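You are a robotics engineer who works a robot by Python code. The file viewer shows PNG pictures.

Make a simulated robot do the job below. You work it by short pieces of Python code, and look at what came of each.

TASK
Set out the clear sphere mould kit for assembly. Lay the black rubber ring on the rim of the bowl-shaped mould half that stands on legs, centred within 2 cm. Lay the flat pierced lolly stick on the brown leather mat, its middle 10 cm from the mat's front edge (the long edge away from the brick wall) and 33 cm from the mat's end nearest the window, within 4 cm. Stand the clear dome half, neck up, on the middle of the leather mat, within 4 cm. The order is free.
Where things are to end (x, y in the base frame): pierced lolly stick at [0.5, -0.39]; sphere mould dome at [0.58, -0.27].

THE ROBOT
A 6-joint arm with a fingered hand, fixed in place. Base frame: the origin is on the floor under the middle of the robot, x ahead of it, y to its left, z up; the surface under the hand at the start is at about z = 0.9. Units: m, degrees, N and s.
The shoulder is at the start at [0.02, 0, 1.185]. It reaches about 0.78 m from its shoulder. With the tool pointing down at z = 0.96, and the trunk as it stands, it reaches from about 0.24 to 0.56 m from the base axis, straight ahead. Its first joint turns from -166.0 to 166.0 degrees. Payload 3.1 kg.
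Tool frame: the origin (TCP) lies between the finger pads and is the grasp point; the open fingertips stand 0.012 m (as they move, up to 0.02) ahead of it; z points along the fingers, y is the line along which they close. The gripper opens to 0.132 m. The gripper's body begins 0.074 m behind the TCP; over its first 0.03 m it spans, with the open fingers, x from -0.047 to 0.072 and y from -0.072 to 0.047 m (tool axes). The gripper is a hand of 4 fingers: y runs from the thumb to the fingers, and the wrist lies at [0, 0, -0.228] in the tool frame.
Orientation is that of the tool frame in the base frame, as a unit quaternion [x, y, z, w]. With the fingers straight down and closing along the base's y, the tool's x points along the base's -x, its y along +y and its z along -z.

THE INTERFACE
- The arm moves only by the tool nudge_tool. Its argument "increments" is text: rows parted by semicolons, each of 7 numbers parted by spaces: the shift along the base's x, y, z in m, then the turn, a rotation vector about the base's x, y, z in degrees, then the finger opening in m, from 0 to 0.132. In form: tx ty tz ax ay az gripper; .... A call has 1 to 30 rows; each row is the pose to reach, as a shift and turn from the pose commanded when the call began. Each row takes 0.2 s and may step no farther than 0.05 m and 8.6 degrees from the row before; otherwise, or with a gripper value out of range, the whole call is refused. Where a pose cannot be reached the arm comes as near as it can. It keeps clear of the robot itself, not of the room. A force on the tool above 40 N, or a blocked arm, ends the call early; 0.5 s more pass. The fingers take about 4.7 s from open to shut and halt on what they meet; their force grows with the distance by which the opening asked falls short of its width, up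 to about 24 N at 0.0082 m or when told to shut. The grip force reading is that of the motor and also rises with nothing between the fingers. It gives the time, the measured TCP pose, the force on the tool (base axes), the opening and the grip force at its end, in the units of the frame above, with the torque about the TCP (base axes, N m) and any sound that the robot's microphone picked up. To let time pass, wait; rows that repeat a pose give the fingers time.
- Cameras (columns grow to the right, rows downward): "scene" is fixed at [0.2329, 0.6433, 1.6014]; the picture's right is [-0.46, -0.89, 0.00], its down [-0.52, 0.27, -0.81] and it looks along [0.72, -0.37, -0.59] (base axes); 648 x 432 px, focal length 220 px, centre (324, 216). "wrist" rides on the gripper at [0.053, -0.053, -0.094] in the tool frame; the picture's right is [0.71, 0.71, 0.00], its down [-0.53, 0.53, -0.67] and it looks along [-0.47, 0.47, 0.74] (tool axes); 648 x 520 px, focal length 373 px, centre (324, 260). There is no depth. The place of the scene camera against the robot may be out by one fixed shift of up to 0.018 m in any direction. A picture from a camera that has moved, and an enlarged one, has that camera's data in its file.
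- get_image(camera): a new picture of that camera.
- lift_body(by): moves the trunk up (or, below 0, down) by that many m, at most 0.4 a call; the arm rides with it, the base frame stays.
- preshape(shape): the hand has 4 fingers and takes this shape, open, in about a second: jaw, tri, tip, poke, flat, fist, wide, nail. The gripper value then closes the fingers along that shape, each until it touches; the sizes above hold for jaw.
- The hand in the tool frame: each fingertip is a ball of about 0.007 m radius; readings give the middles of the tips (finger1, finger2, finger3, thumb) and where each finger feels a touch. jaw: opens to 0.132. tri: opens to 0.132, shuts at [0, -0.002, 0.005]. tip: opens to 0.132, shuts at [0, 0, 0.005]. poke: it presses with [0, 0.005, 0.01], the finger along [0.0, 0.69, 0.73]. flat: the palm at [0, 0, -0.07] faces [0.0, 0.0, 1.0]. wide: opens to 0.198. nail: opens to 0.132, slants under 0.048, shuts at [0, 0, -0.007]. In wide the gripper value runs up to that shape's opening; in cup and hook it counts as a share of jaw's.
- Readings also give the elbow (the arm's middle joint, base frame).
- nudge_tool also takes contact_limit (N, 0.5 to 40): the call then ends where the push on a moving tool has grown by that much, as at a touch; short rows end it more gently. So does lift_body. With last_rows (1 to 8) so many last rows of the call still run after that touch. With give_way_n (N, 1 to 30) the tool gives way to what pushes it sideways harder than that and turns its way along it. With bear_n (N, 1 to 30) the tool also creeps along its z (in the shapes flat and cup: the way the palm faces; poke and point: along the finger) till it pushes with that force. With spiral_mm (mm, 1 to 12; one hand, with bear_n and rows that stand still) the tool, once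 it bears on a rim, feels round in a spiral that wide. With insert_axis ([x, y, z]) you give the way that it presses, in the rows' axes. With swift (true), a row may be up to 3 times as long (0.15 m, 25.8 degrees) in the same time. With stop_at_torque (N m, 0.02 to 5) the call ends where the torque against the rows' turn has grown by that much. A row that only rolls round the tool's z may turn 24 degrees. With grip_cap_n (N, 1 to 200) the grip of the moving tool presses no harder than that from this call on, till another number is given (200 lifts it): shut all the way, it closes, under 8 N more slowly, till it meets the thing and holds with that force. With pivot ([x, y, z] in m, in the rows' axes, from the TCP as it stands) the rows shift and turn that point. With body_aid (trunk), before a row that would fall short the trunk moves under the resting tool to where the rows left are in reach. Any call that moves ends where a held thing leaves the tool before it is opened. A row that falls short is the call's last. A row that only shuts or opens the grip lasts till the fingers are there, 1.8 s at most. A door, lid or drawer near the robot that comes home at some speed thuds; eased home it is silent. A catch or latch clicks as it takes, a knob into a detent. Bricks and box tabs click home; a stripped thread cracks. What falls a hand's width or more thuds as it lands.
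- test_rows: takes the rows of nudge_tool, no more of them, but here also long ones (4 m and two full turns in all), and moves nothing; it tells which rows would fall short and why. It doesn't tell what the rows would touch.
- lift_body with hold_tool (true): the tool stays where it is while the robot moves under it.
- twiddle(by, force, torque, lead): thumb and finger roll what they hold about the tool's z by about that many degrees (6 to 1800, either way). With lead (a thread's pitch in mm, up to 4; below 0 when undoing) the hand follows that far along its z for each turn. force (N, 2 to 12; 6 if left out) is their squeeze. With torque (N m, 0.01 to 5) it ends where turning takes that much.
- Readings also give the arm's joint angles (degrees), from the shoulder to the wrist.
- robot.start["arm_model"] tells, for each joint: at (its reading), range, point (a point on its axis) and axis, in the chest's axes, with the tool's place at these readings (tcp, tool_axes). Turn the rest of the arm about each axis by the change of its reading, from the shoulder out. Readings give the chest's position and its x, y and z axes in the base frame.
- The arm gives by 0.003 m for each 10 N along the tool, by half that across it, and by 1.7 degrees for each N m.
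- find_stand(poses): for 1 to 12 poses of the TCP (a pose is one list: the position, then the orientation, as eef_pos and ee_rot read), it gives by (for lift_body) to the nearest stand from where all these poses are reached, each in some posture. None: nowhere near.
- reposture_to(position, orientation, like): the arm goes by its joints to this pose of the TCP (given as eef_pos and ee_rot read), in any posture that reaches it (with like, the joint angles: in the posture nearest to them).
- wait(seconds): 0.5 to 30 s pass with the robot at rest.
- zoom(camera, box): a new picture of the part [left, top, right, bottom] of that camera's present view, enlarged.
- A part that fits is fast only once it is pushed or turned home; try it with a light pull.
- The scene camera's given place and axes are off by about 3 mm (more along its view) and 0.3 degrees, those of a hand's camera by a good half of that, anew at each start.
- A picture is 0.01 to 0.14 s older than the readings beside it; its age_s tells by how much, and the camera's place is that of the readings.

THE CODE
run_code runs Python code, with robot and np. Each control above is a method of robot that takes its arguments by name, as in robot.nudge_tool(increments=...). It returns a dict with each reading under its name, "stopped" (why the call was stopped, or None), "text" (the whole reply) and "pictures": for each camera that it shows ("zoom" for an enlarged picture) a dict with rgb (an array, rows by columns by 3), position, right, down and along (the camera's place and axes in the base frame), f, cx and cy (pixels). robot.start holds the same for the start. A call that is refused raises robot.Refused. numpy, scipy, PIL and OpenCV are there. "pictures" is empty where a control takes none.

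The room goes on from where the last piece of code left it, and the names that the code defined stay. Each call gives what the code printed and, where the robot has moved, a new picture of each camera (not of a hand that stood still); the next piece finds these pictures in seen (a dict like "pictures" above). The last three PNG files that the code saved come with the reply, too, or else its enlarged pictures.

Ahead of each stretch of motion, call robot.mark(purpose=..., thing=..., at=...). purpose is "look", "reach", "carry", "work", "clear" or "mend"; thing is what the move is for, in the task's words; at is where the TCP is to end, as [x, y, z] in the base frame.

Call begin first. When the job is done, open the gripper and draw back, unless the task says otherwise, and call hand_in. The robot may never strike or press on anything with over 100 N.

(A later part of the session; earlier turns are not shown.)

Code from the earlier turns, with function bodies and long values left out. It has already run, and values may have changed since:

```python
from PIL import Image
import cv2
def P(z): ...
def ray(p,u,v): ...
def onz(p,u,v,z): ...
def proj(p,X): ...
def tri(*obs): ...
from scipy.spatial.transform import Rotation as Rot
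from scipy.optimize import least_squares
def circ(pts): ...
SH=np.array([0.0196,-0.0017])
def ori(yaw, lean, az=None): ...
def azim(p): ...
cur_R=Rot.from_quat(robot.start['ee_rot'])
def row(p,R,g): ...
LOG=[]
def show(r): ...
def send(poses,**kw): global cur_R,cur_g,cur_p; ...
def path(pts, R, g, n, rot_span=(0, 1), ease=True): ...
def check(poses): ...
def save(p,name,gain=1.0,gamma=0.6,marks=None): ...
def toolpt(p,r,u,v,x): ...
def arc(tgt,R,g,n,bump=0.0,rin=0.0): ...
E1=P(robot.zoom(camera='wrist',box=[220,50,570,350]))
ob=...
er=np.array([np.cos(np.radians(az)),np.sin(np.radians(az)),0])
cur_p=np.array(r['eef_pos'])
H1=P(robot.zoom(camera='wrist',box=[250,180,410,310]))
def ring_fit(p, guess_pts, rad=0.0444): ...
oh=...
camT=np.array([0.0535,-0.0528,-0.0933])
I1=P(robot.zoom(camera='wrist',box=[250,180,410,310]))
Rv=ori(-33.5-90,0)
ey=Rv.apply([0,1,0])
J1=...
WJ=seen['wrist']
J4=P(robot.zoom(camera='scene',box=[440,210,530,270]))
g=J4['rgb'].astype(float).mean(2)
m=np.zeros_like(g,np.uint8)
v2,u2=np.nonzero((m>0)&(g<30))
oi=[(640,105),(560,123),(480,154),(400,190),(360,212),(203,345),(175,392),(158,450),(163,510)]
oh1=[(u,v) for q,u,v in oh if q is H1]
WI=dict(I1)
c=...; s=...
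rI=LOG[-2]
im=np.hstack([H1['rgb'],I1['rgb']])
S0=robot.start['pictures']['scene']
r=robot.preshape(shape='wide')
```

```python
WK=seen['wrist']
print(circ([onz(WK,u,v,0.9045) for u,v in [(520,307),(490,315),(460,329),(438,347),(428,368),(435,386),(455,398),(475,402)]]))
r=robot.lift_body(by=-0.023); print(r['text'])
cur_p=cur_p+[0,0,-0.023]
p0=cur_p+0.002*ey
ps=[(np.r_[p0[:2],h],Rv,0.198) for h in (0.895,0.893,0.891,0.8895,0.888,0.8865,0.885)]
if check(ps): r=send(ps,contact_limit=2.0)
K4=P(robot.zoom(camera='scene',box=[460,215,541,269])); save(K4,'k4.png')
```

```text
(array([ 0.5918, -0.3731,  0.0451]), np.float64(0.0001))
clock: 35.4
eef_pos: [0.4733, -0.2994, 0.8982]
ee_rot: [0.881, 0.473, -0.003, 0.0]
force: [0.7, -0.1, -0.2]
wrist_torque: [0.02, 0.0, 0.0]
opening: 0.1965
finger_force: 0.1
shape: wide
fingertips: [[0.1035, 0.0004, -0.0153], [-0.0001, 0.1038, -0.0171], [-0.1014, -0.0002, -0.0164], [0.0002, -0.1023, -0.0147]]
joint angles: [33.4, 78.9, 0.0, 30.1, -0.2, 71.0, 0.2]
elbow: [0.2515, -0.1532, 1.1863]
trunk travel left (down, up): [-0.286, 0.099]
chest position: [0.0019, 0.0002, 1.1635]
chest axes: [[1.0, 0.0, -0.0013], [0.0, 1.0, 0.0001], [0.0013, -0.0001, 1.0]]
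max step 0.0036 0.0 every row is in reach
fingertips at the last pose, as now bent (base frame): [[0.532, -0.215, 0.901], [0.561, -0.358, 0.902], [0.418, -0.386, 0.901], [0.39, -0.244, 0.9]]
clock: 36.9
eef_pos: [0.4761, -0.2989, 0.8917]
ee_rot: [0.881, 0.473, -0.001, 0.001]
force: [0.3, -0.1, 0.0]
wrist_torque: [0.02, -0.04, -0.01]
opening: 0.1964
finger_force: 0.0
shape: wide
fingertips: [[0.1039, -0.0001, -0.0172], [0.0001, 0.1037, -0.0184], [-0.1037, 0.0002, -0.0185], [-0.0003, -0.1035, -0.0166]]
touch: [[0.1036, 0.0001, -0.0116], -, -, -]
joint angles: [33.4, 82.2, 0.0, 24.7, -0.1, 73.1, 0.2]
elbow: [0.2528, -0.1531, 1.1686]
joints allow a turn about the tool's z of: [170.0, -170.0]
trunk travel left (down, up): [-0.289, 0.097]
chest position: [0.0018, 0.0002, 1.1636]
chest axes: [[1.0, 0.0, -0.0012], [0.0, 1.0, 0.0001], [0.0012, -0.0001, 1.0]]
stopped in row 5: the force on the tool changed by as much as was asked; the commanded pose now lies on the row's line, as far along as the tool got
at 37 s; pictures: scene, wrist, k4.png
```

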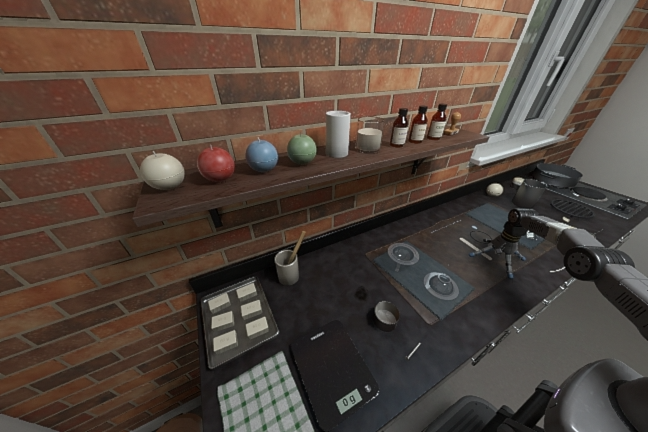

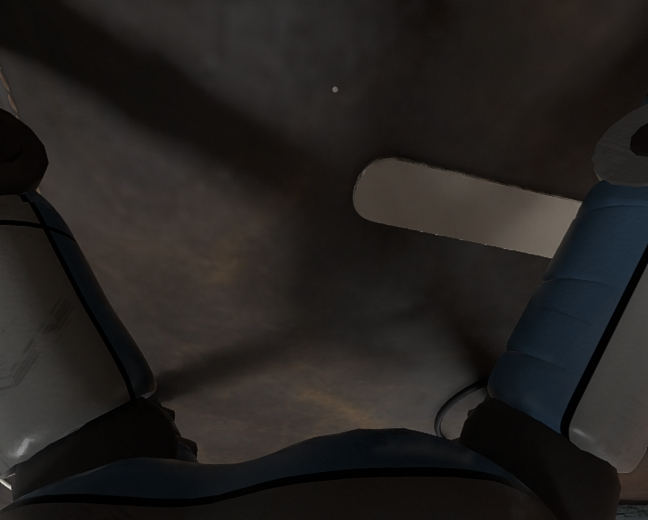

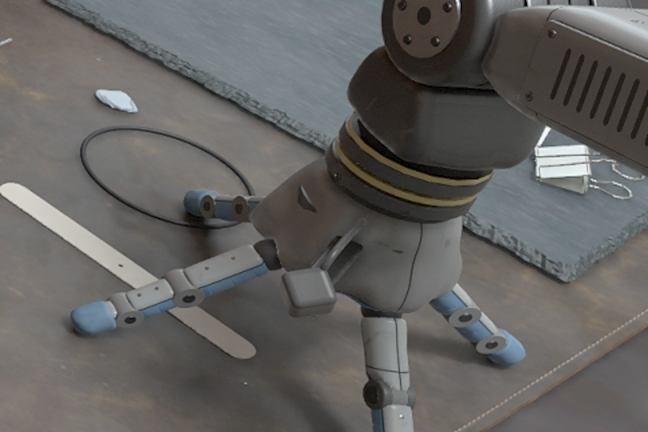

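```python
p0=cur_p.copy(); p1=p0+[-0.097,0.032,0.0]
Rd=ori(-33.5-90,-0.6,-33.5)
robot.mark(purpose='mend',thing='black rubber ring',at=p1.round(3).tolist())
ps=path([p1],Rd,0.198,13,rot_span=(0,0.06))
if check(ps): r=send(ps)
L4=P(robot.zoom(camera='scene',box=[460,215,550,275])); save(L4,'l4.png')
```

```text
max step 0.0104 0.38 every row is in reach
fingertips at the last pose, as now bent (base frame): [[0.435, -0.182, 0.909], [0.465, -0.326, 0.909], [0.32, -0.355, 0.91], [0.292, -0.212, 0.91]]
clock: 39.9
eef_pos: [0.3765, -0.2684, 0.8922]
ee_rot: [0.882, 0.472, 0.0, -0.004]
force: [-0.5, -0.2, 1.1]
wrist_torque: [0.0, -0.05, 0.02]
opening: 0.1963
finger_force: 0.0
shape: wide
fingertips: [[0.1045, 0.0003, -0.0181], [0.0001, 0.1053, -0.0188], [-0.1023, -0.0002, -0.0146], [-0.0003, -0.1044, -0.0189]]
touch: [-, [0.0, 0.101, -0.0135], -, -]
joint angles: [37.1, 53.9, 0.0, 84.0, 0.3, 42.6, -3.8]
elbow: [0.2138, -0.1458, 1.2972]
joints allow a turn about the tool's z of: [170.0, -170.0]
trunk travel left (down, up): [-0.289, 0.097]
chest position: [0.0017, 0.0003, 1.1636]
chest axes: [[1.0, 0.0, -0.0012], [0.0, 1.0, 0.0], [0.0012, 0.0, 1.0]]
at 40 s; pictures: scene, wrist, l4.png
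```

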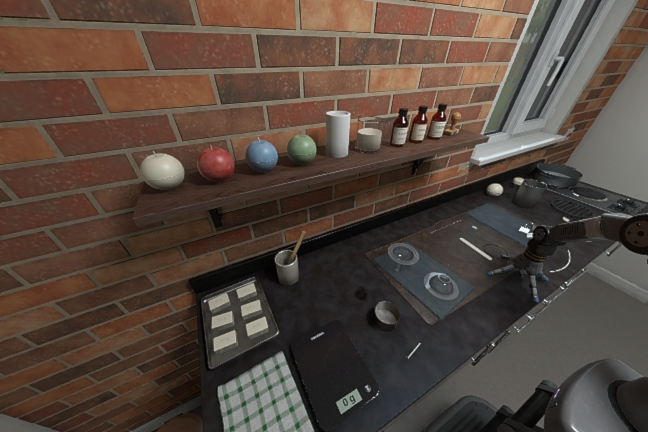

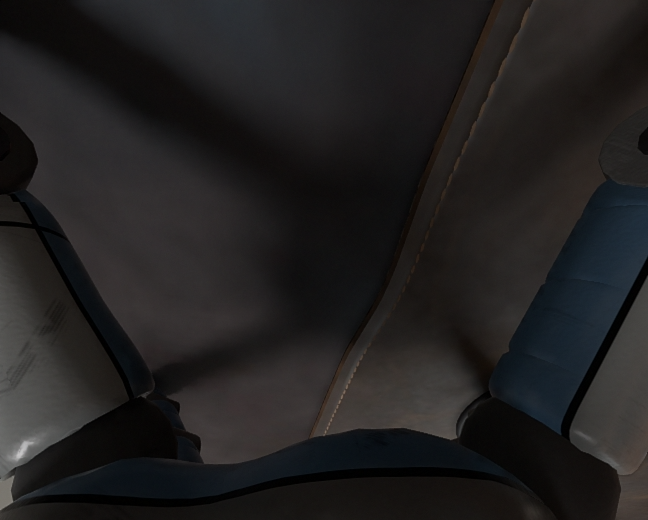

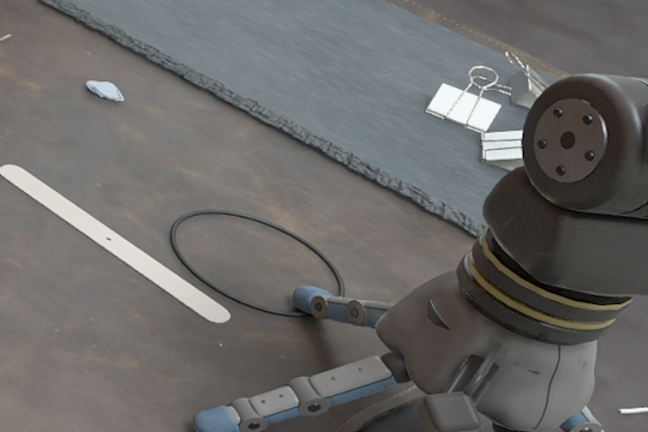

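```python
g=L4['rgb'].astype(float).mean(2)
m=np.zeros_like(g,np.uint8); cv2.ellipse(m,((257,264),(182,86),22),1,12); m[280:,285:]=0
v2,u2=np.nonzero((m>0)&(g<30))
c,s=circ([onz(L4,u+.5,v+.5,0.9053) for u,v in zip(u2,v2)]); ringC=c[:2]+[0.004,0.0055]
az=azim(ringC); er=np.array([np.cos(np.radians(az)),np.sin(np.radians(az)),0]); pin=np.r_[ringC,0.903]-0.0444*er
print(c,s,ringC,az,pin,np.linalg.norm(pin[:2]-SH))
cur_p=np.array(r['eef_pos']); Rv=ori(az-90,0)
robot.mark(purpose='reach',thing='black rubber ring',at=pin.round(3).tolist())
ps=path([cur_p+[0.003,-0.001,0.045],pin+[-0.03,0.012,0.05]],Rv,0.198,7)
if check(ps):
    r=send(ps)
    r=robot.preshape(shape='nail'); cur_g=0.132
    ps=path([pin+[0,0,0.045],pin+[0,0,0.022]],Rv,0.012,21,ease=False)
    if check(ps): r=send(ps)
M1=P(robot.zoom(camera='wrist',box=[230,150,540,400])); save(M1,'m1.png',gain=2)
```

```text
[ 0.4968 -0.3416  0.0439] 0.0007 [ 0.5008 -0.3361] -34.79657064070465 [ 0.46433946 -0.3107625   0.903     ] 0.5415836175184422
max step 0.018 0.27 every row is in reach
fingertips at the last pose, as now bent (base frame): [[0.495, -0.214, 0.971], [0.522, -0.359, 0.972], [0.377, -0.383, 0.968], [0.349, -0.239, 0.972]]
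clock: 41.8
eef_pos: [0.4364, -0.2988, 0.9539]
ee_rot: [0.885, 0.465, -0.001, -0.003]
force: [0.1, 0.8, 0.9]
wrist_torque: [0.0, -0.01, 0.02]
opening: 0.1958
finger_force: 0.0
shape: wide
fingertips: [[0.1045, 0.0003, -0.0181], [-0.0001, 0.1041, -0.0177], [-0.1023, -0.0002, -0.0146], [-0.0003, -0.1044, -0.0189]]
joint angles: [35.9, 59.9, 0.0, 56.4, 0.3, 63.9, -1.4]
elbow: [0.2245, -0.1495, 1.276]
joints allow a turn about the tool's z of: [170.0, -170.0]
trunk travel left (down, up): [-0.289, 0.097]
chest position: [0.0019, 0.0001, 1.1636]
chest axes: [[1.0, 0.0, -0.0013], [0.0, 1.0, 0.0001], [0.0013, -0.0001, 1.0]]
max step 0.0022 0.0 every row is in reach
fingertips at the last pose, as now bent (base frame): [[0.519, -0.234, 0.932], [0.523, -0.351, 0.917], [0.41, -0.391, 0.935], [0.405, -0.269, 0.92]]
clock: 47.2
eef_pos: [0.4663, -0.3103, 0.9241]
ee_rot: [0.885, 0.465, 0.0, -0.003]
force: [0.7, 0.1, 0.3]
wrist_torque: [-0.01, -0.02, -0.02]
opening: 0.012
finger_force: 0.0
shape: nail
fingertips: [[0.0915, 0.0002, -0.0052], [0.0001, 0.0125, -0.0069], [-0.0956, -0.0007, -0.0092], [0.0001, -0.0127, -0.007]]
joint angles: [35.0, 75.9, 0.0, 30.6, 0.2, 73.6, -0.5]
elbow: [0.2409, -0.1584, 1.2]
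joints allow a turn about the tool's z of: [170.0, -170.0]
trunk travel left (down, up): [-0.289, 0.097]
chest position: [0.002, 0.0001, 1.1636]
chest axes: [[1.0, 0.0, -0.0014], [0.0, 1.0, 0.0002], [0.0014, -0.0002, 1.0]]
at 47 s; pictures: scene, wrist, m1.png
```

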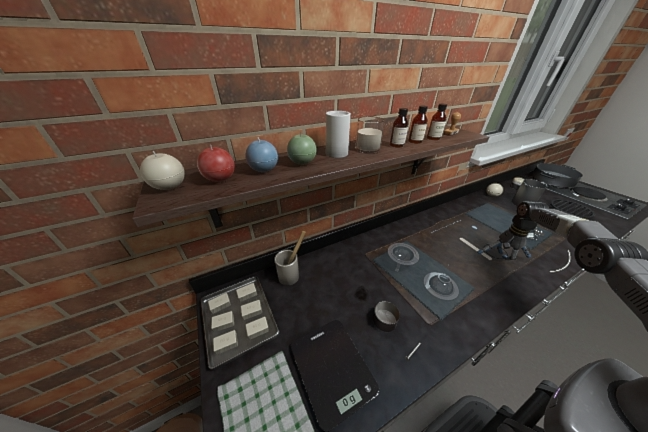

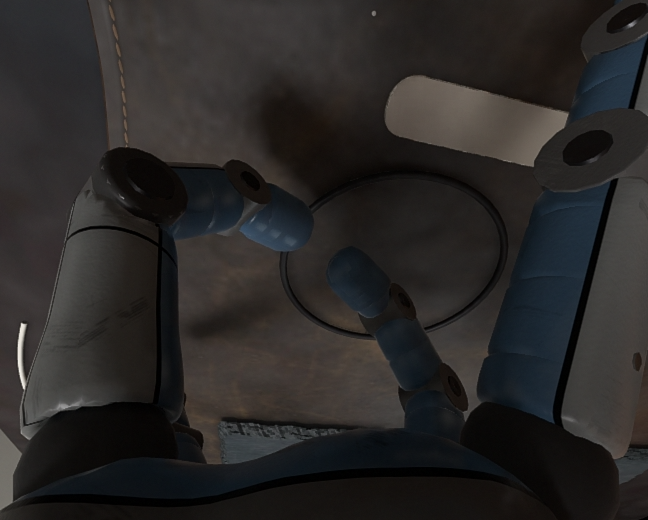

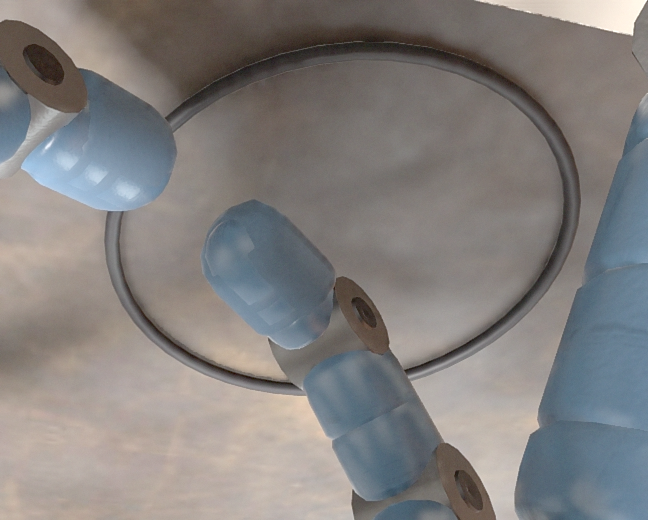

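```python
rM=r
om=[(175,120),(215,91),(270,66),(330,53),(390,50),(450,62),(510,89),(552,130),(571,185),(563,245),(533,297),(485,339),(440,363),(412,374),(298,388),(255,384),(205,366),(160,339),(125,295),(112,250),(115,215)]
c,s=ring_fit(None,[(M1,u,v) for u,v in om]); Rm=Rot.from_quat(r['ee_rot'])
ct=Rm.inv().apply(c-0.0444*er-M1['position'])+camT; off=Rm.apply(ct)
print(c,s,'cord in tool',ct.round(4),'base off',off.round(4))
if np.linalg.norm(off[:2])<0.007:
    p0=cur_p+[off[0],off[1],0]
    ps=[(np.r_[p0[:2],h],Rv,0.012) for h in (0.920,0.915,0.911,0.908,0.906,0.9045,0.903,0.9015,0.900,0.899)]
    if check(ps): r=send(ps,contact_limit=3.5)
    N1=P(robot.zoom(camera='wrist',box=[250,180,410,310])); save(N1,'n1.png',gain=2); print(N1['position'])
```

```text
[ 0.49974308 -0.33683322  0.90637621] 0.0001412036455349443 cord in tool [-0.0018 -0.0025  0.0179] base off [-0.0031  0.     -0.0179]
max step 0.0059 0 every row is in reach
fingertips at the last pose, as now bent (base frame): [[0.515, -0.236, 0.904], [0.472, -0.318, 0.906], [0.408, -0.39, 0.908], [0.452, -0.304, 0.906]]
clock: 49.7
eef_pos: [0.4633, -0.3118, 0.9033]
ee_rot: [0.885, 0.465, 0.0, -0.003]
force: [0.6, 0.1, 0.7]
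wrist_torque: [-0.02, -0.04, 0.0]
opening: 0.0124
finger_force: 0.1
shape: nail
fingertips: [[0.0941, -0.0001, -0.008], [0.0001, 0.0125, -0.0069], [-0.0956, -0.0007, -0.0092], [0.0001, -0.0127, -0.007]]
touch: [-, [0.0001, 0.0115, -0.0006], -, -]
joint angles: [35.2, 77.3, 0.0, 32.4, 0.3, 70.4, -0.7]
elbow: [0.2421, -0.1601, 1.1916]
joints allow a turn about the tool's z of: [170.0, -170.0]
trunk travel left (down, up): [-0.289, 0.097]
chest position: [0.0018, 0.0001, 1.1636]
chest axes: [[1.0, 0.0, -0.0012], [0.0, 1.0, 0.0001], [0.0012, -0.0001, 1.0]]
stopped in row 10: the force on the tool changed by as much as was asked; the commanded pose now lies on the row's line, as far along as the tool got
[ 0.4505 -0.2386  0.9963]
at 50 s; pictures: scene, wrist, n1.png
```

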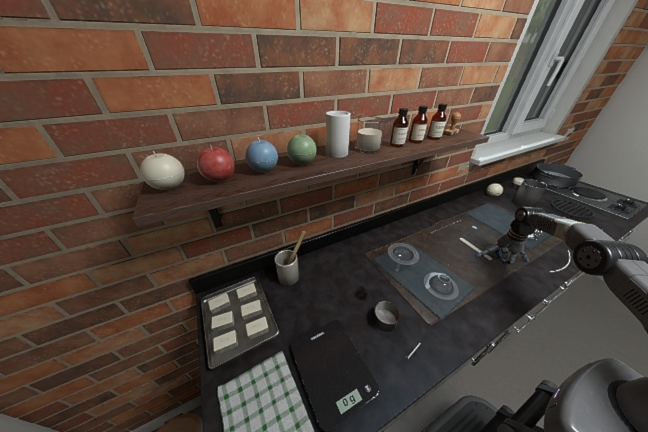

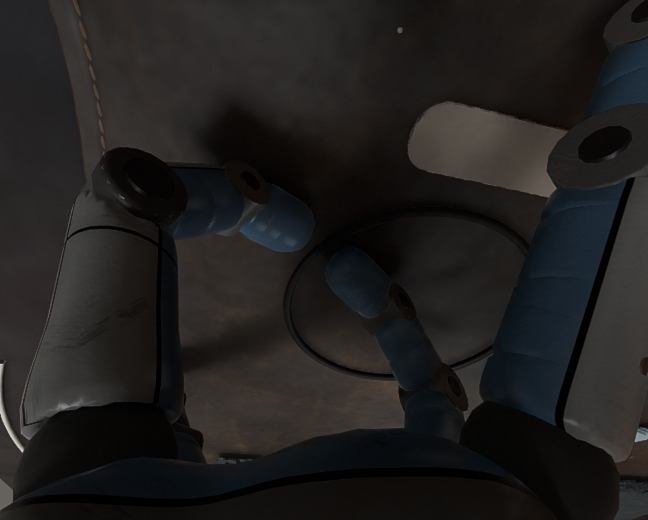

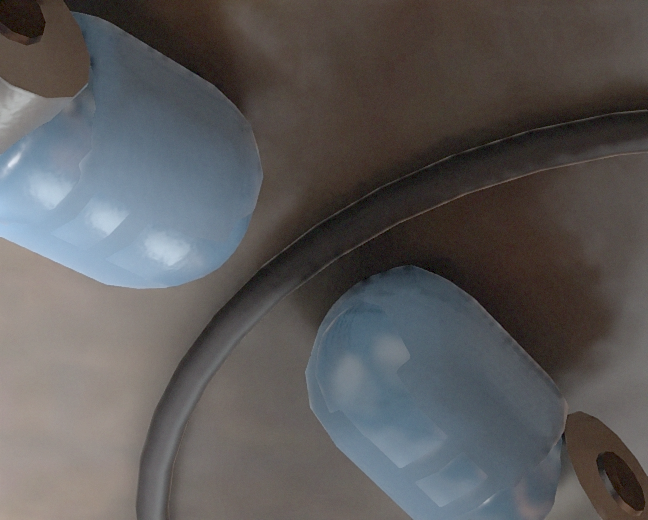

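```python
p0=cur_p.copy()
ps=[(p0+[0,0,-0.001],cur_R,0.012)]+[(p0+[0,0,-h],cur_R,0.0) for h in (0.001,0.0013,0.0018,0.0022,0.0022)]
r=send(ps,grip_cap_n=5)
O1=P(robot.zoom(camera='wrist',box=[250,180,410,310])); save(O1,'o1.png',gain=2); print(O1['position'])
```

```text
clock: 51.6
eef_pos: [0.4628, -0.3115, 0.9036]
ee_rot: [0.885, 0.465, 0.002, -0.002]
force: [-0.9, -0.7, 5.9]
wrist_torque: [0.03, -0.03, 0.01]
opening: 0.0001
finger_force: 5.1
shape: nail
fingertips: [[0.091, 0.0006, -0.0046], [0.0001, 0.0063, -0.0068], [-0.0921, 0.0001, -0.0062], [0.0001, -0.0052, -0.007]]
touch: [[0.0906, 0.0, 0.0], [-0.0004, 0.002, -0.002], [-0.0918, 0.0001, -0.0013], [0.0014, -0.0005, -0.0015]]
joint angles: [35.3, 77.1, 0.0, 33.0, 0.3, 70.0, -0.8]
elbow: [0.2442, -0.1564, 1.1897]
joints allow a turn about the tool's z of: [170.0, -170.0]
trunk travel left (down, up): [-0.289, 0.097]
chest position: [0.0014, 0.0004, 1.1636]
chest axes: [[1.0, 0.0, -0.0008], [0.0, 1.0, -0.0001], [0.0008, 0.0001, 1.0]]
[ 0.4496 -0.2378  0.9977]
at 52 s; pictures: scene, wrist, o1.png
```

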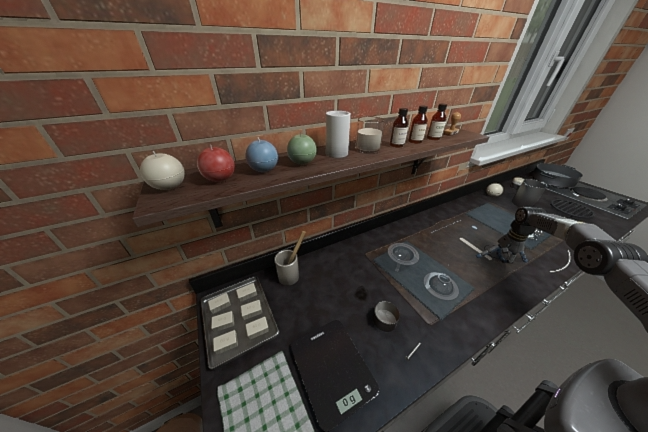

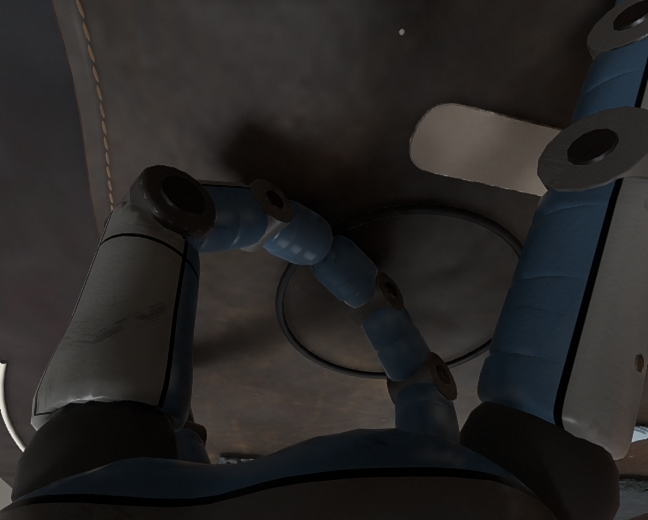

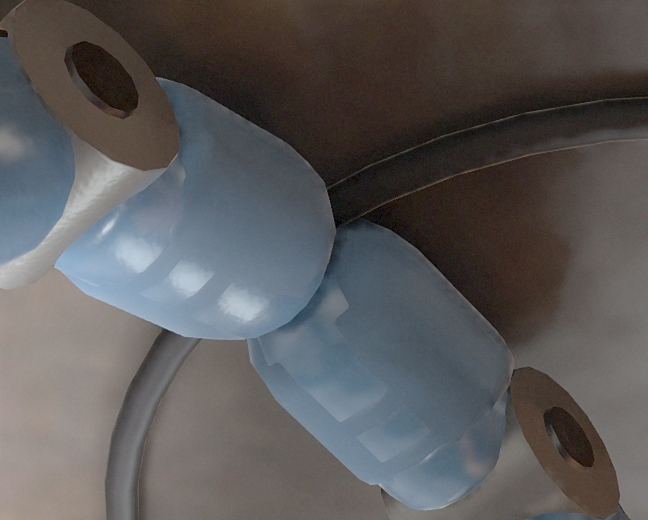

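```python
robot.mark(purpose='carry',thing='black rubber ring',at=[0.591,0.081,0.975])
p0=cur_p.copy()
ps=[(p0+[0,0,h],cur_R,0.0) for h in (0.004,0.010,0.018,0.026)]
r=send(ps)
Q1=P(robot.zoom(camera='wrist',box=[250,180,410,310])); save(Q1,'q1.png',gain=2)
```

```text
clock: 52.9
eef_pos: [0.4634, -0.3129, 0.9266]
ee_rot: [0.885, 0.465, 0.001, -0.003]
force: [0.0, 0.5, 0.7]
wrist_torque: [-0.02, -0.03, -0.02]
opening: 0.0001
finger_force: 5.2
shape: nail
fingertips: [[0.0873, 0.0005, -0.0016], [0.0001, 0.0063, -0.0068], [-0.0804, 0.0005, 0.001], [0.0001, -0.0052, -0.007]]
touch: [-, [0.0004, 0.0012, -0.0021], -, [0.0008, -0.001, -0.0021]]
joint angles: [35.2, 73.9, 0.0, 34.1, 0.2, 72.1, -0.7]
elbow: [0.2444, -0.1579, 1.2069]
joints allow a turn about the tool's z of: [170.0, -170.0]
trunk travel left (down, up): [-0.289, 0.097]
chest position: [0.002, 0.0001, 1.1636]
chest axes: [[1.0, 0.0, -0.0014], [0.0, 1.0, 0.0002], [0.0014, -0.0002, 1.0]]
at 53 s; pictures: scene, wrist, q1.png
```

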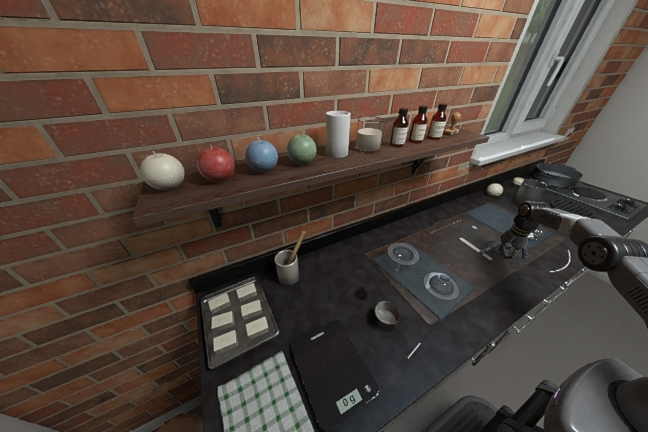

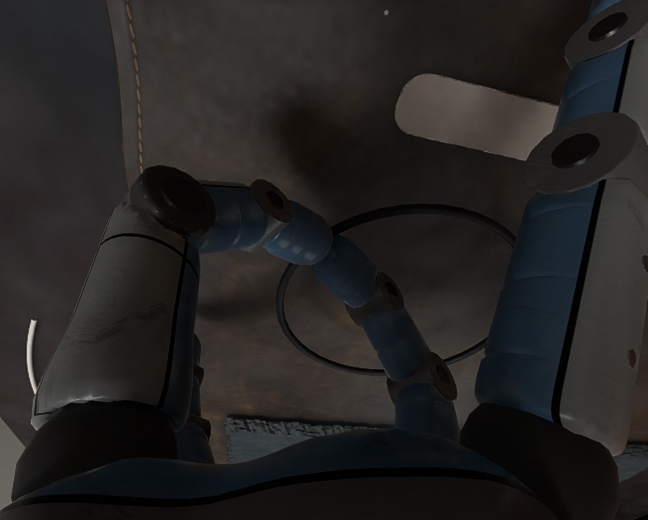

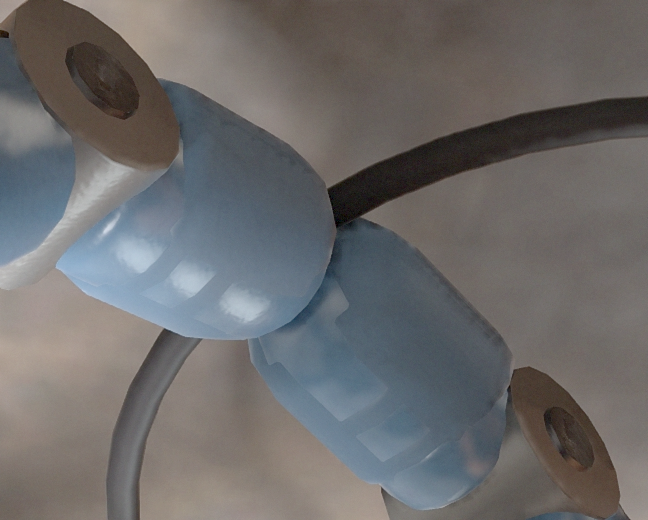

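```python
WQ=seen['wrist']; rQ=r
oq=[(Q1,u,v) for u,v in [(640,117),(560,126),(480,146),(400,177),(345,203),(178,340),(143,390),(125,450),(124,510)]]+[(WQ,u,v) for u,v in [(450,210),(490,222),(510,240),(300,348),(340,368),(380,373),(460,357),(482,345)]]
c,s=ring_fit(None,oq); Rm=Rot.from_quat(r['ee_rot']); ringT=Rm.inv().apply(c-WQ['position'])+camT
print(c,s,'ring centre in tool',ringT.round(4))
cur_p=np.array(r['eef_pos'])*0.5+0.5*(WQ['position']-Rm.apply(camT)); print(cur_p)
bowlC=np.array([0.635,0.0885]); azb=azim(bowlC); eb=np.array([np.cos(np.radians(azb)),np.sin(np.radians(azb)),0])
Rb=ori(azb-90,8.6,azb)
tgt=np.r_[bowlC,0]-Rb.apply([ringT[0],0.0448,-0.001]); tgt[2]=0.988; print(tgt)
ps=arc(tgt,Rb,0.0,20,bump=0.03,rin=0.012)
print(np.array([q[0] for q in ps]).round(3)[::2])
if abs(ringT[0])<0.01 and check(ps):
    r=send(ps)
    R1=P(robot.zoom(camera='wrist',box=[220,130,570,420])); save(R1,'r1.png',gain=1.2)
    R3=P(robot.zoom(camera='scene',box=[375,222,447,276])); save(R3,'r3.png')
```

```text
[ 0.49687271 -0.33668842  0.92785808] 0.0005067473514058851 ring centre in tool [-0.0023  0.0423 -0.0022]
[ 0.46336715 -0.31186375  0.92621319]
[0.59099219 0.08433395 0.988     ]
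[[ 0.466 -0.306  0.934]
 [ 0.479 -0.283  0.949]
 [ 0.499 -0.249  0.963]
 [ 0.521 -0.205  0.975]
 [ 0.543 -0.154  0.984]
 [ 0.561 -0.099  0.99 ]
 [ 0.574 -0.043  0.993]
 [ 0.582  0.008  0.994]
 [ 0.587  0.049  0.992]
 [ 0.59   0.077  0.99 ]]
max step 0.0293 3.07 every row is in reach
fingertips at the last pose, as now bent (base frame): [[0.577, 0.171, 0.99], [0.595, 0.086, 0.996], [0.602, 0.005, 0.987], [0.584, 0.084, 0.994]]
clock: 58.1
eef_pos: [0.59, 0.0855, 0.9875]
ee_rot: [0.653, 0.754, 0.055, 0.048]
force: [0.3, -0.7, 0.1]
wrist_torque: [0.0, 0.01, 0.04]
opening: 0.0001
finger_force: 5.0
shape: nail
fingertips: [[0.0873, 0.0005, -0.0016], [0.0001, 0.0063, -0.0068], [-0.0805, 0.0, 0.0019], [0.0001, -0.0052, -0.007]]
touch: [-, [-0.0003, 0.0007, -0.0022], -, [0.0005, -0.0009, -0.0021]]
joint angles: [-8.4, 68.9, 0.0, 31.5, 0.0, 71.1, 0.2]
elbow: [0.2829, 0.0397, 1.2307]
joints allow a turn about the tool's z of: [170.0, -170.0]
trunk travel left (down, up): [-0.289, 0.097]
chest position: [0.0015, 0.001, 1.1629]
chest axes: [[1.0, 0.0, -0.0016], [0.0, 1.0, -0.0009], [0.0016, 0.0009, 1.0]]
at 58 s; pictures: scene, wrist, r1.png, r3.png
```

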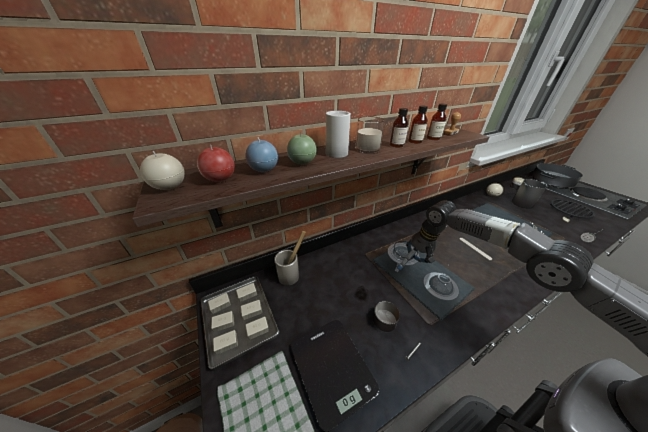

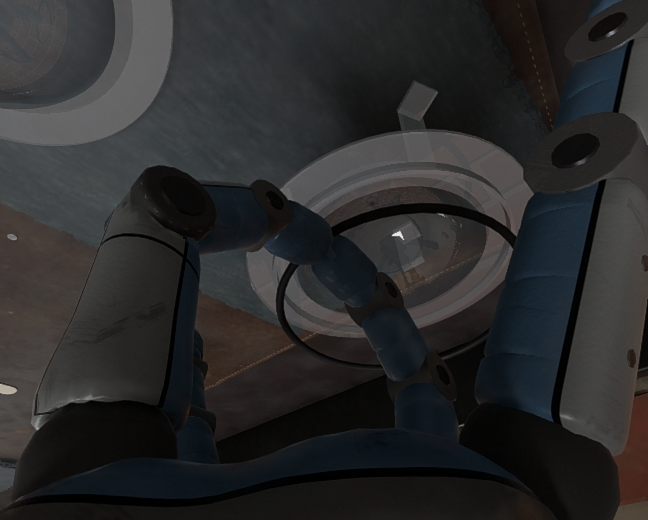

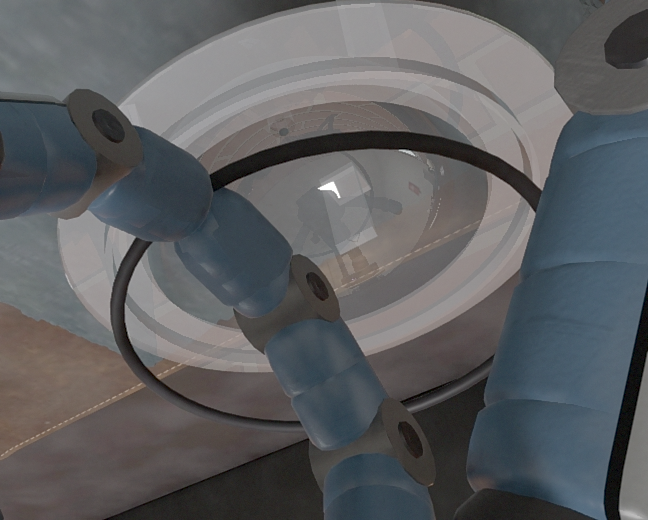

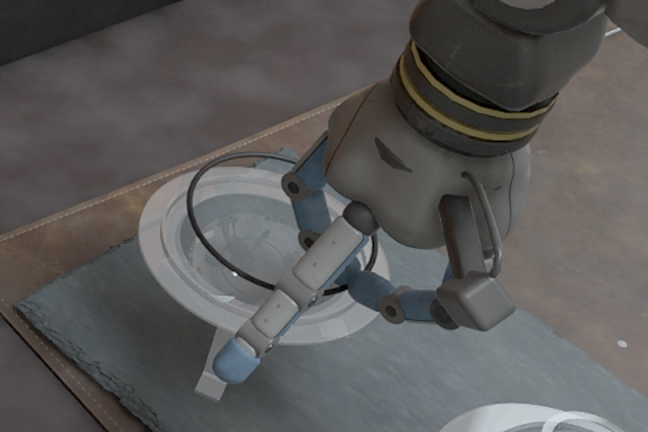

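```python
rR=r; WR=seen['wrist']; Rm=Rot.from_quat(r['ee_rot'])
obr=[(120,104),(170,62),(230,31),(300,9),(370,1),(440,7),(500,28),(545,60),(515,277),(460,315),(400,344),(265,372),(200,366),(110,330),(72,290),(58,240)]
obs=[(139,230),(150,195),(185,173),(143,262),(170,298),(210,324),(290,345),(340,339),(375,315),(389,272)]
for z in (0.968,0.970,0.972,0.974): print(z,circ([onz(R1,u,v,z) for u,v in obr]),circ([onz(E1,u,v,z) for u,v in ob]),circ([onz(R3,u,v,z) for u,v in obs]))
orr=[(215,181),(260,160),(320,145),(380,140),(440,146),(490,163),(535,196),(490,368),(450,390),(410,407),(295,427),(240,421),(190,405),(145,376),(120,330),(120,285),(142,244)]
ors=[(190,210),(197,176),(225,158),(260,154),(295,160),(200,243),(230,270),(275,288),(335,290),(374,250)]
def ring3d(x,obsl):
    c=x[:3]; n=np.array([x[3],x[4],1.]); n/=np.linalg.norm(n); out=[]
    for p,u,v,sh in obsl:
        o,d=ray(p,u,v); o=o+sh; X=o+d*((c-o)@n)/(d@n); out.append(np.linalg.norm(X-c)-0.0444)
    return out
s=least_squares(ring3d,[0.635,0.088,0.993,-0.1,0],args=([(R1,u,v,0) for u,v in orr],)); print('ring wrist',s.x.round(4),np.std(s.fun))
for z in (0.990,0.992,0.994):
    s2=least_squares(lambda y:ring3d(np.r_[y,z,s.x[3:]],[(R3,u,v,0) for u,v in ors]),[0.635,0.088]); print('ring scene',z,s2.x.round(4),np.std(s2.fun))
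```

```text
0.968 (array([0.6383, 0.0883, 0.062 ]), np.float64(0.0004)) (array([0.6379, 0.0874, 0.0618]), np.float64(0.0004)) (array([0.6349, 0.0828, 0.0602]), np.float64(0.0006))
0.97 (array([0.636 , 0.0891, 0.0608]), np.float64(0.0004)) (array([0.6358, 0.0879, 0.0608]), np.float64(0.0004)) (array([0.6337, 0.0845, 0.06  ]), np.float64(0.0006))
0.972 (array([0.6337, 0.0898, 0.0596]), np.float64(0.0004)) (array([0.6336, 0.0885, 0.0597]), np.float64(0.0004)) (array([0.6324, 0.0863, 0.0598]), np.float64(0.0006))
0.974 (array([0.6314, 0.0906, 0.0584]), np.float64(0.0004)) (array([0.6315, 0.0891, 0.0587]), np.float64(0.0004)) (array([0.6311, 0.0881, 0.0596]), np.float64(0.0006))
ring wrist [ 0.6301  0.0895  0.9956 -0.095  -0.0124] 0.0001798312486237631
ring scene 0.99 [0.6319 0.0794] 0.0008781850616714035
ring scene 0.992 [0.6305 0.0812] 0.000875002585978459
ring scene 0.994 [0.6292 0.0829] 0.0008745079705816255
at 58 s; pictures: none, as the robot has not moved
```

```python
print(WR['position']-Rm.apply(camT),r['eef_pos'],cur_p)
p1=cur_p+[0.002,0.0017,0]; p1[2]=0.9775
ps=path([p1],Rb,0.0,4)+[(p1,Rb,0.0)]
if check(ps):
    r=send(ps)
    robot.mark(purpose='clear',thing='black rubber ring',at=(p1+[-0.004,0,0.035]).round(3).tolist())
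    ps=[(p1,Rb,0.010)]*3+[(p1+[-0.0001*h*1000,0,h],Rb,0.010) for h in (0.004,0.012,0.024,0.035)]
    if check(ps): r=send(ps)
    T1=P(robot.zoom(camera='wrist',box=[220,60,570,350])); save(T1,'t1.png',gain=1.2)
    T3=P(robot.zoom(camera='scene',box=[375,222,447,276])); save(T3,'t3.png')
```

```text
[0.58949262 0.08460055 0.98791098] [0.59, 0.0855, 0.9875] [0.59099219 0.08433395 0.988     ]
max step 0.0034 0.0 every row is in reach
fingertips at the last pose, as now bent (base frame): [[0.579, 0.173, 0.98], [0.597, 0.088, 0.985], [0.604, 0.008, 0.976], [0.586, 0.086, 0.984]]
clock: 59.6
eef_pos: [0.5926, 0.0871, 0.9788]
ee_rot: [0.653, 0.754, 0.055, 0.048]
force: [-0.5, -0.9, -0.7]
wrist_torque: [0.02, 0.01, 0.02]
opening: 0.0001
finger_force: 5.5
shape: nail
fingertips: [[0.0873, 0.0005, -0.0016], [0.0001, 0.0063, -0.0068], [-0.0805, 0.0, 0.0019], [0.0001, -0.0052, -0.007]]
touch: [-, [-0.001, 0.0007, -0.0017], -, [-0.0002, -0.0008, -0.002]]
joint angles: [-8.6, 71.3, 0.0, 28.7, 0.0, 71.5, 0.4]
elbow: [0.2876, 0.0412, 1.2166]
joints allow a turn about the tool's z of: [170.0, -170.0]
trunk travel left (down, up): [-0.289, 0.097]
chest position: [0.0017, 0.0011, 1.1629]
chest axes: [[1.0, 0.0, -0.0017], [0.0, 1.0, -0.001], [0.0017, 0.001, 1.0]]
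max step 0.0121 0 every row is in reach
fingertips at the last pose, as now bent (base frame): [[0.576, 0.173, 1.015], [0.593, 0.088, 1.02], [0.6, 0.008, 1.011], [0.583, 0.086, 1.019]]
clock: 62.0
eef_pos: [0.5883, 0.087, 1.0132]
ee_rot: [0.653, 0.754, 0.055, 0.048]
force: [0.2, 0.4, 0.5]
wrist_torque: [0.02, 0.0, 0.02]
opening: 0.0096
finger_force: 0.0
shape: nail
fingertips: [[0.0925, 0.0005, -0.0064], [-0.0002, 0.0119, -0.0061], [-0.0934, -0.0001, -0.0072], [0.0006, -0.0124, -0.0066]]
joint angles: [-8.6, 68.9, 0.0, 26.2, 0.0, 76.4, 0.4]
elbow: [0.2876, 0.04, 1.2307]
joints allow a turn about the tool's z of: [170.0, -170.0]
trunk travel left (down, up): [-0.289, 0.097]
chest position: [0.0015, 0.0011, 1.1629]
chest axes: [[1.0, 0.0, -0.0015], [0.0, 1.0, -0.0009], [0.0015, 0.0009, 1.0]]
at 62 s; pictures: scene, wrist, t1.png, t3.png
```

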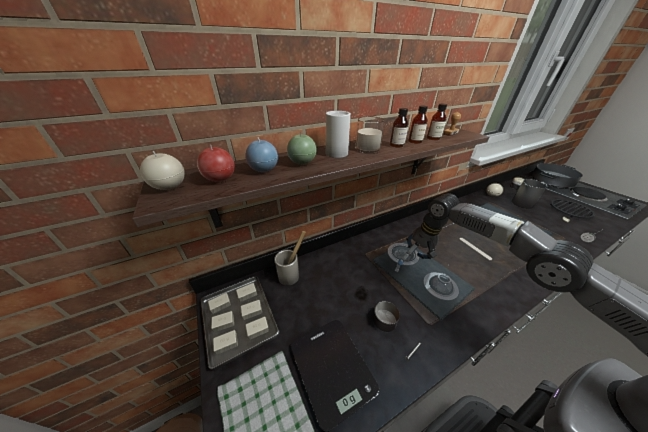

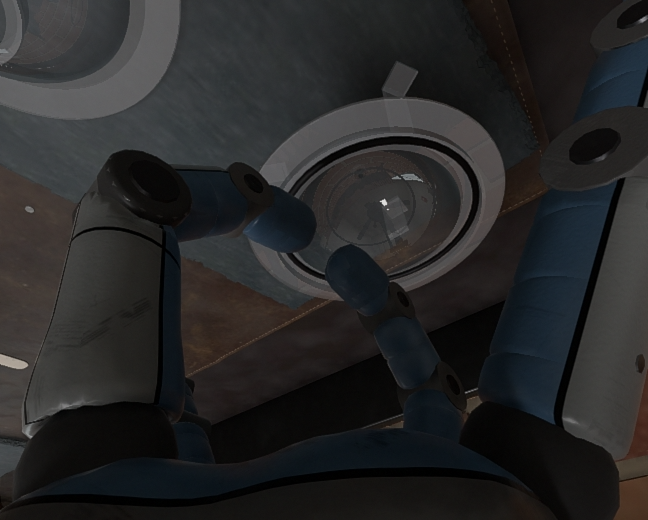

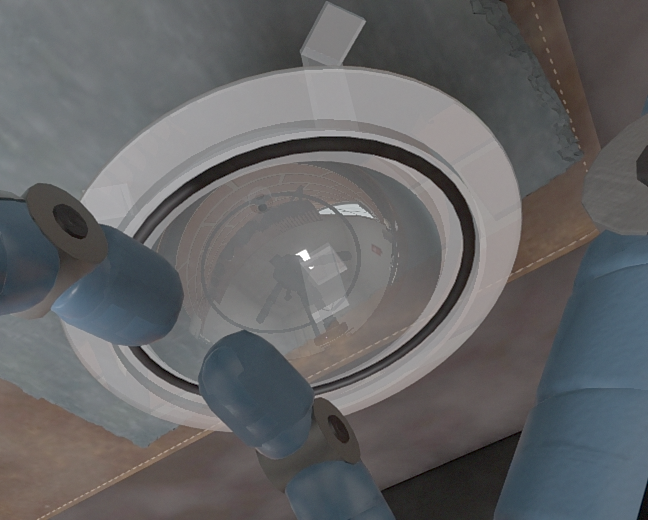

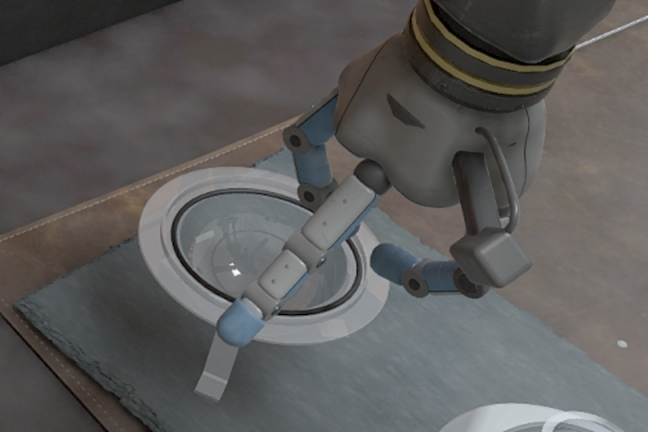

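```python
sp=np.array([0.4915,-0.272,0.903]); Rs=ori(-2.3,0)
robot.mark(purpose='reach',thing='pierced lolly stick',at=sp.round(3).tolist())
ps=arc(sp+[0,0,0.021],Rs,0.026,18,bump=0.035,rin=0.015)
if check(ps):
    r=send(ps)
    U1=P(robot.zoom(camera='wrist',box=[170,130,470,400])); save(U1,'u1.png',gain=1.2)
    U3=P(robot.zoom(camera='scene',box=[445,215,526,269])); save(U3,'u3.png')
```

```text
max step 0.029 6.18 every row is in reach
fingertips at the last pose, as now bent (base frame): [[0.398, -0.267, 0.93], [0.491, -0.259, 0.93], [0.584, -0.275, 0.931], [0.49, -0.283, 0.931]]
clock: 66.7
eef_pos: [0.4896, -0.2706, 0.9241]
ee_rot: [0.022, 1.0, 0.0, -0.002]
force: [-0.8, 0.5, -0.5]
wrist_torque: [-0.02, 0.0, 0.0]
opening: 0.025
finger_force: 0.1
shape: nail
fingertips: [[0.0925, 0.0005, -0.0064], [0.0004, 0.0202, -0.0061], [-0.0934, -0.0001, -0.0072], [0.0002, -0.0211, -0.0067]]
joint angles: [30.0, 75.7, 0.0, 31.1, 0.0, 73.3, -117.7]
elbow: [0.2579, -0.1349, 1.1996]
joints allow a turn about the tool's z of: [290.0, -50.0]
trunk travel left (down, up): [-0.289, 0.097]
chest position: [0.0014, 0.0001, 1.1626]
chest axes: [[1.0, 0.0, -0.0015], [0.0, 1.0, 0.0], [0.0015, 0.0, 1.0]]
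at 67 s; pictures: scene, wrist, u1.png, u3.png
```

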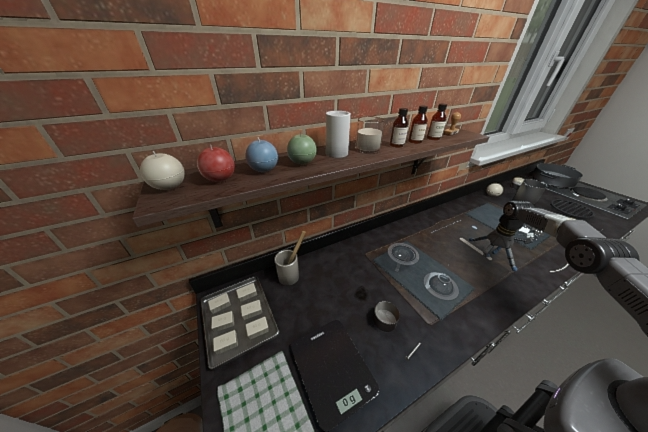

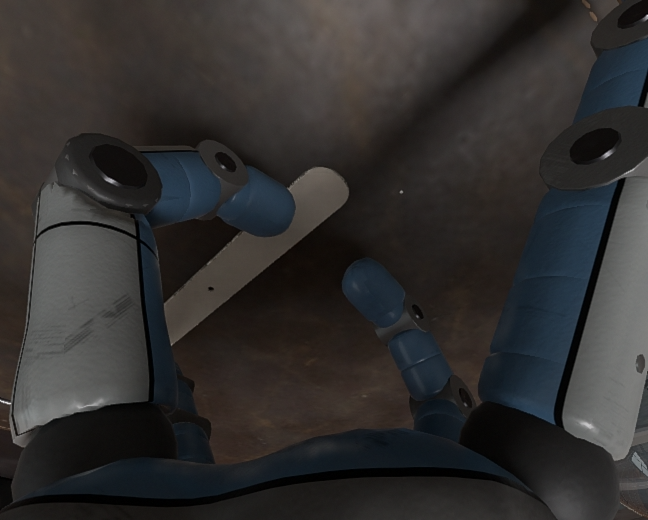

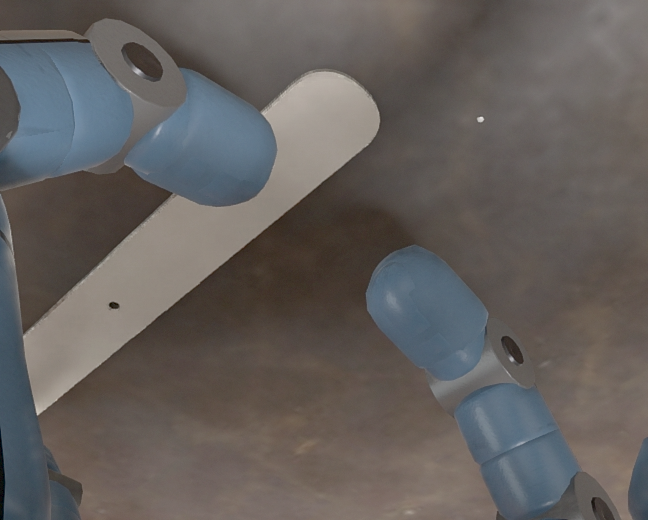

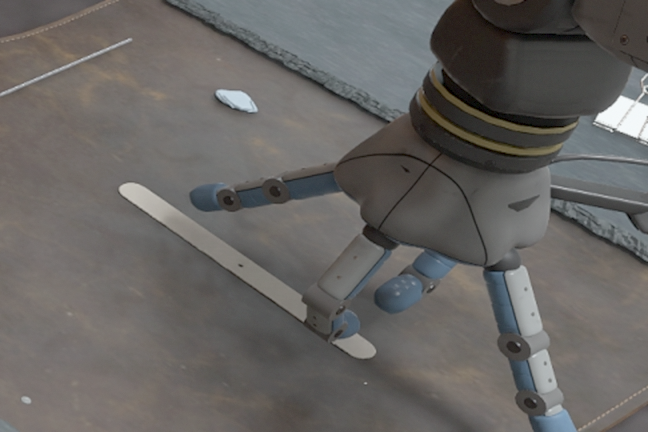

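```python
rU=r; Rm=Rot.from_quat(r['ee_rot'])
print(U1['position']-Rm.apply(camT))
for z in (0.905,0.906):
  for n,u,v in [('hole',113.5,305.5),('end',362,86),('L',285,90),('L',150,217),('L',40,321),('R',360,152),('R',200,284),('R',50,405)]:
    X=onz(U1,u,v,z); print(z,n,X.round(4),(Rm.inv().apply(X-U1['position'])+camT).round(4))
U2=P(robot.zoom(camera='wrist',box=[270,155,370,235])); save(U2,'u2.png',gain=1.2)
```

```text
[ 0.49169686 -0.27229573  0.92318221]
0.905 hole [ 0.5549 -0.2791  0.905 ] [-0.0635 -0.0041  0.0179]
0.905 end [ 0.478  -0.2764  0.905 ] [ 0.0134 -0.0047  0.0182]
0.905 L [ 0.4876 -0.2857  0.905 ] [ 0.0034 -0.0136  0.0182]
0.905 L [ 0.5277 -0.2873  0.905 ] [-0.0366 -0.0134  0.018 ]
0.905 L [ 0.5706 -0.2888  0.905 ] [-0.0797 -0.013   0.0179]
0.905 R [ 0.4881 -0.2671  0.905 ] [0.0038 0.005  0.0182]
0.905 R [ 0.5363 -0.2688  0.905 ] [-0.0445  0.0054  0.018 ]
0.905 R [ 0.5983 -0.2716  0.905 ] [-0.1065  0.0054  0.0178]
0.906 hole [ 0.5538 -0.2795  0.906 ] [-0.0624 -0.0045  0.0169]
0.906 end [ 0.4776 -0.2768  0.906 ] [ 0.0138 -0.0051  0.0172]
0.906 L [ 0.4871 -0.2861  0.906 ] [ 0.0039 -0.014   0.0172]
0.906 L [ 0.5268 -0.2876  0.906 ] [-0.0358 -0.0137  0.017 ]
0.906 L [ 0.5694 -0.2891  0.906 ] [-0.0785 -0.0134  0.0169]
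0.906 R [ 0.4876 -0.2676  0.906 ] [0.0042 0.0045 0.0172]
0.906 R [ 0.5354 -0.2693  0.906 ] [-0.0436  0.0049  0.017 ]
0.906 R [ 0.5968 -0.2721  0.906 ] [-0.1051  0.0048  0.0168]
at 67 s; pictures: u2.png
```

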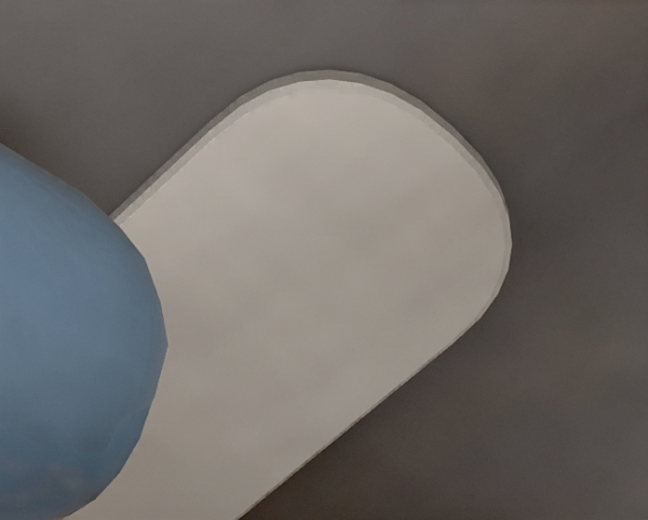

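```python
p0=cur_p+[0,-0.003,0]
ps=[(np.r_[p0[:2],h],Rs,0.026) for h in (0.919,0.914,0.910,0.907,0.905,0.9035,0.902,0.9005,0.899,0.898)]
if check(ps):
    r=send(ps,contact_limit=4.0)
    V1=P(robot.zoom(camera='wrist',box=[220,160,420,330])); save(V1,'v1.png',gain=1.2); print(V1['position'])
```

```text
max step 0.0058 0.0 every row is in reach
fingertips at the last pose, as now bent (base frame): [[0.398, -0.27, 0.904], [0.491, -0.254, 0.904], [0.584, -0.278, 0.905], [0.49, -0.294, 0.905]]
clock: 69.2
eef_pos: [0.4917, -0.2733, 0.9025]
ee_rot: [0.022, 1.0, 0.0, -0.001]
force: [-0.4, 0.4, 1.4]
wrist_torque: [0.03, 0.02, -0.01]
opening: 0.0261
finger_force: 0.1
shape: nail
fingertips: [[0.0962, 0.0002, -0.0095], [0.0003, 0.0203, -0.0067], [-0.0968, 0.0, -0.0104], [0.0002, -0.0211, -0.0067]]
touch: [-, [-0.0011, 0.0179, -0.0001], -, -]
joint angles: [30.3, 79.8, 0.0, 27.3, 0.1, 73.0, -117.9]
elbow: [0.2579, -0.1376, 1.1805]
joints allow a turn about the tool's z of: [290.0, -50.0]
trunk travel left (down, up): [-0.289, 0.097]
chest position: [0.0013, 0.0002, 1.1625]
chest axes: [[1.0, 0.0, -0.0013], [0.0, 1.0, 0.0], [0.0013, 0.0, 1.0]]
stopped in row 10: the force on the tool changed by as much as was asked; the commanded pose now lies on the row's line, as far along as the tool got
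[ 0.4361 -0.3254  0.9971]
at 69 s; pictures: scene, wrist, v1.png
```

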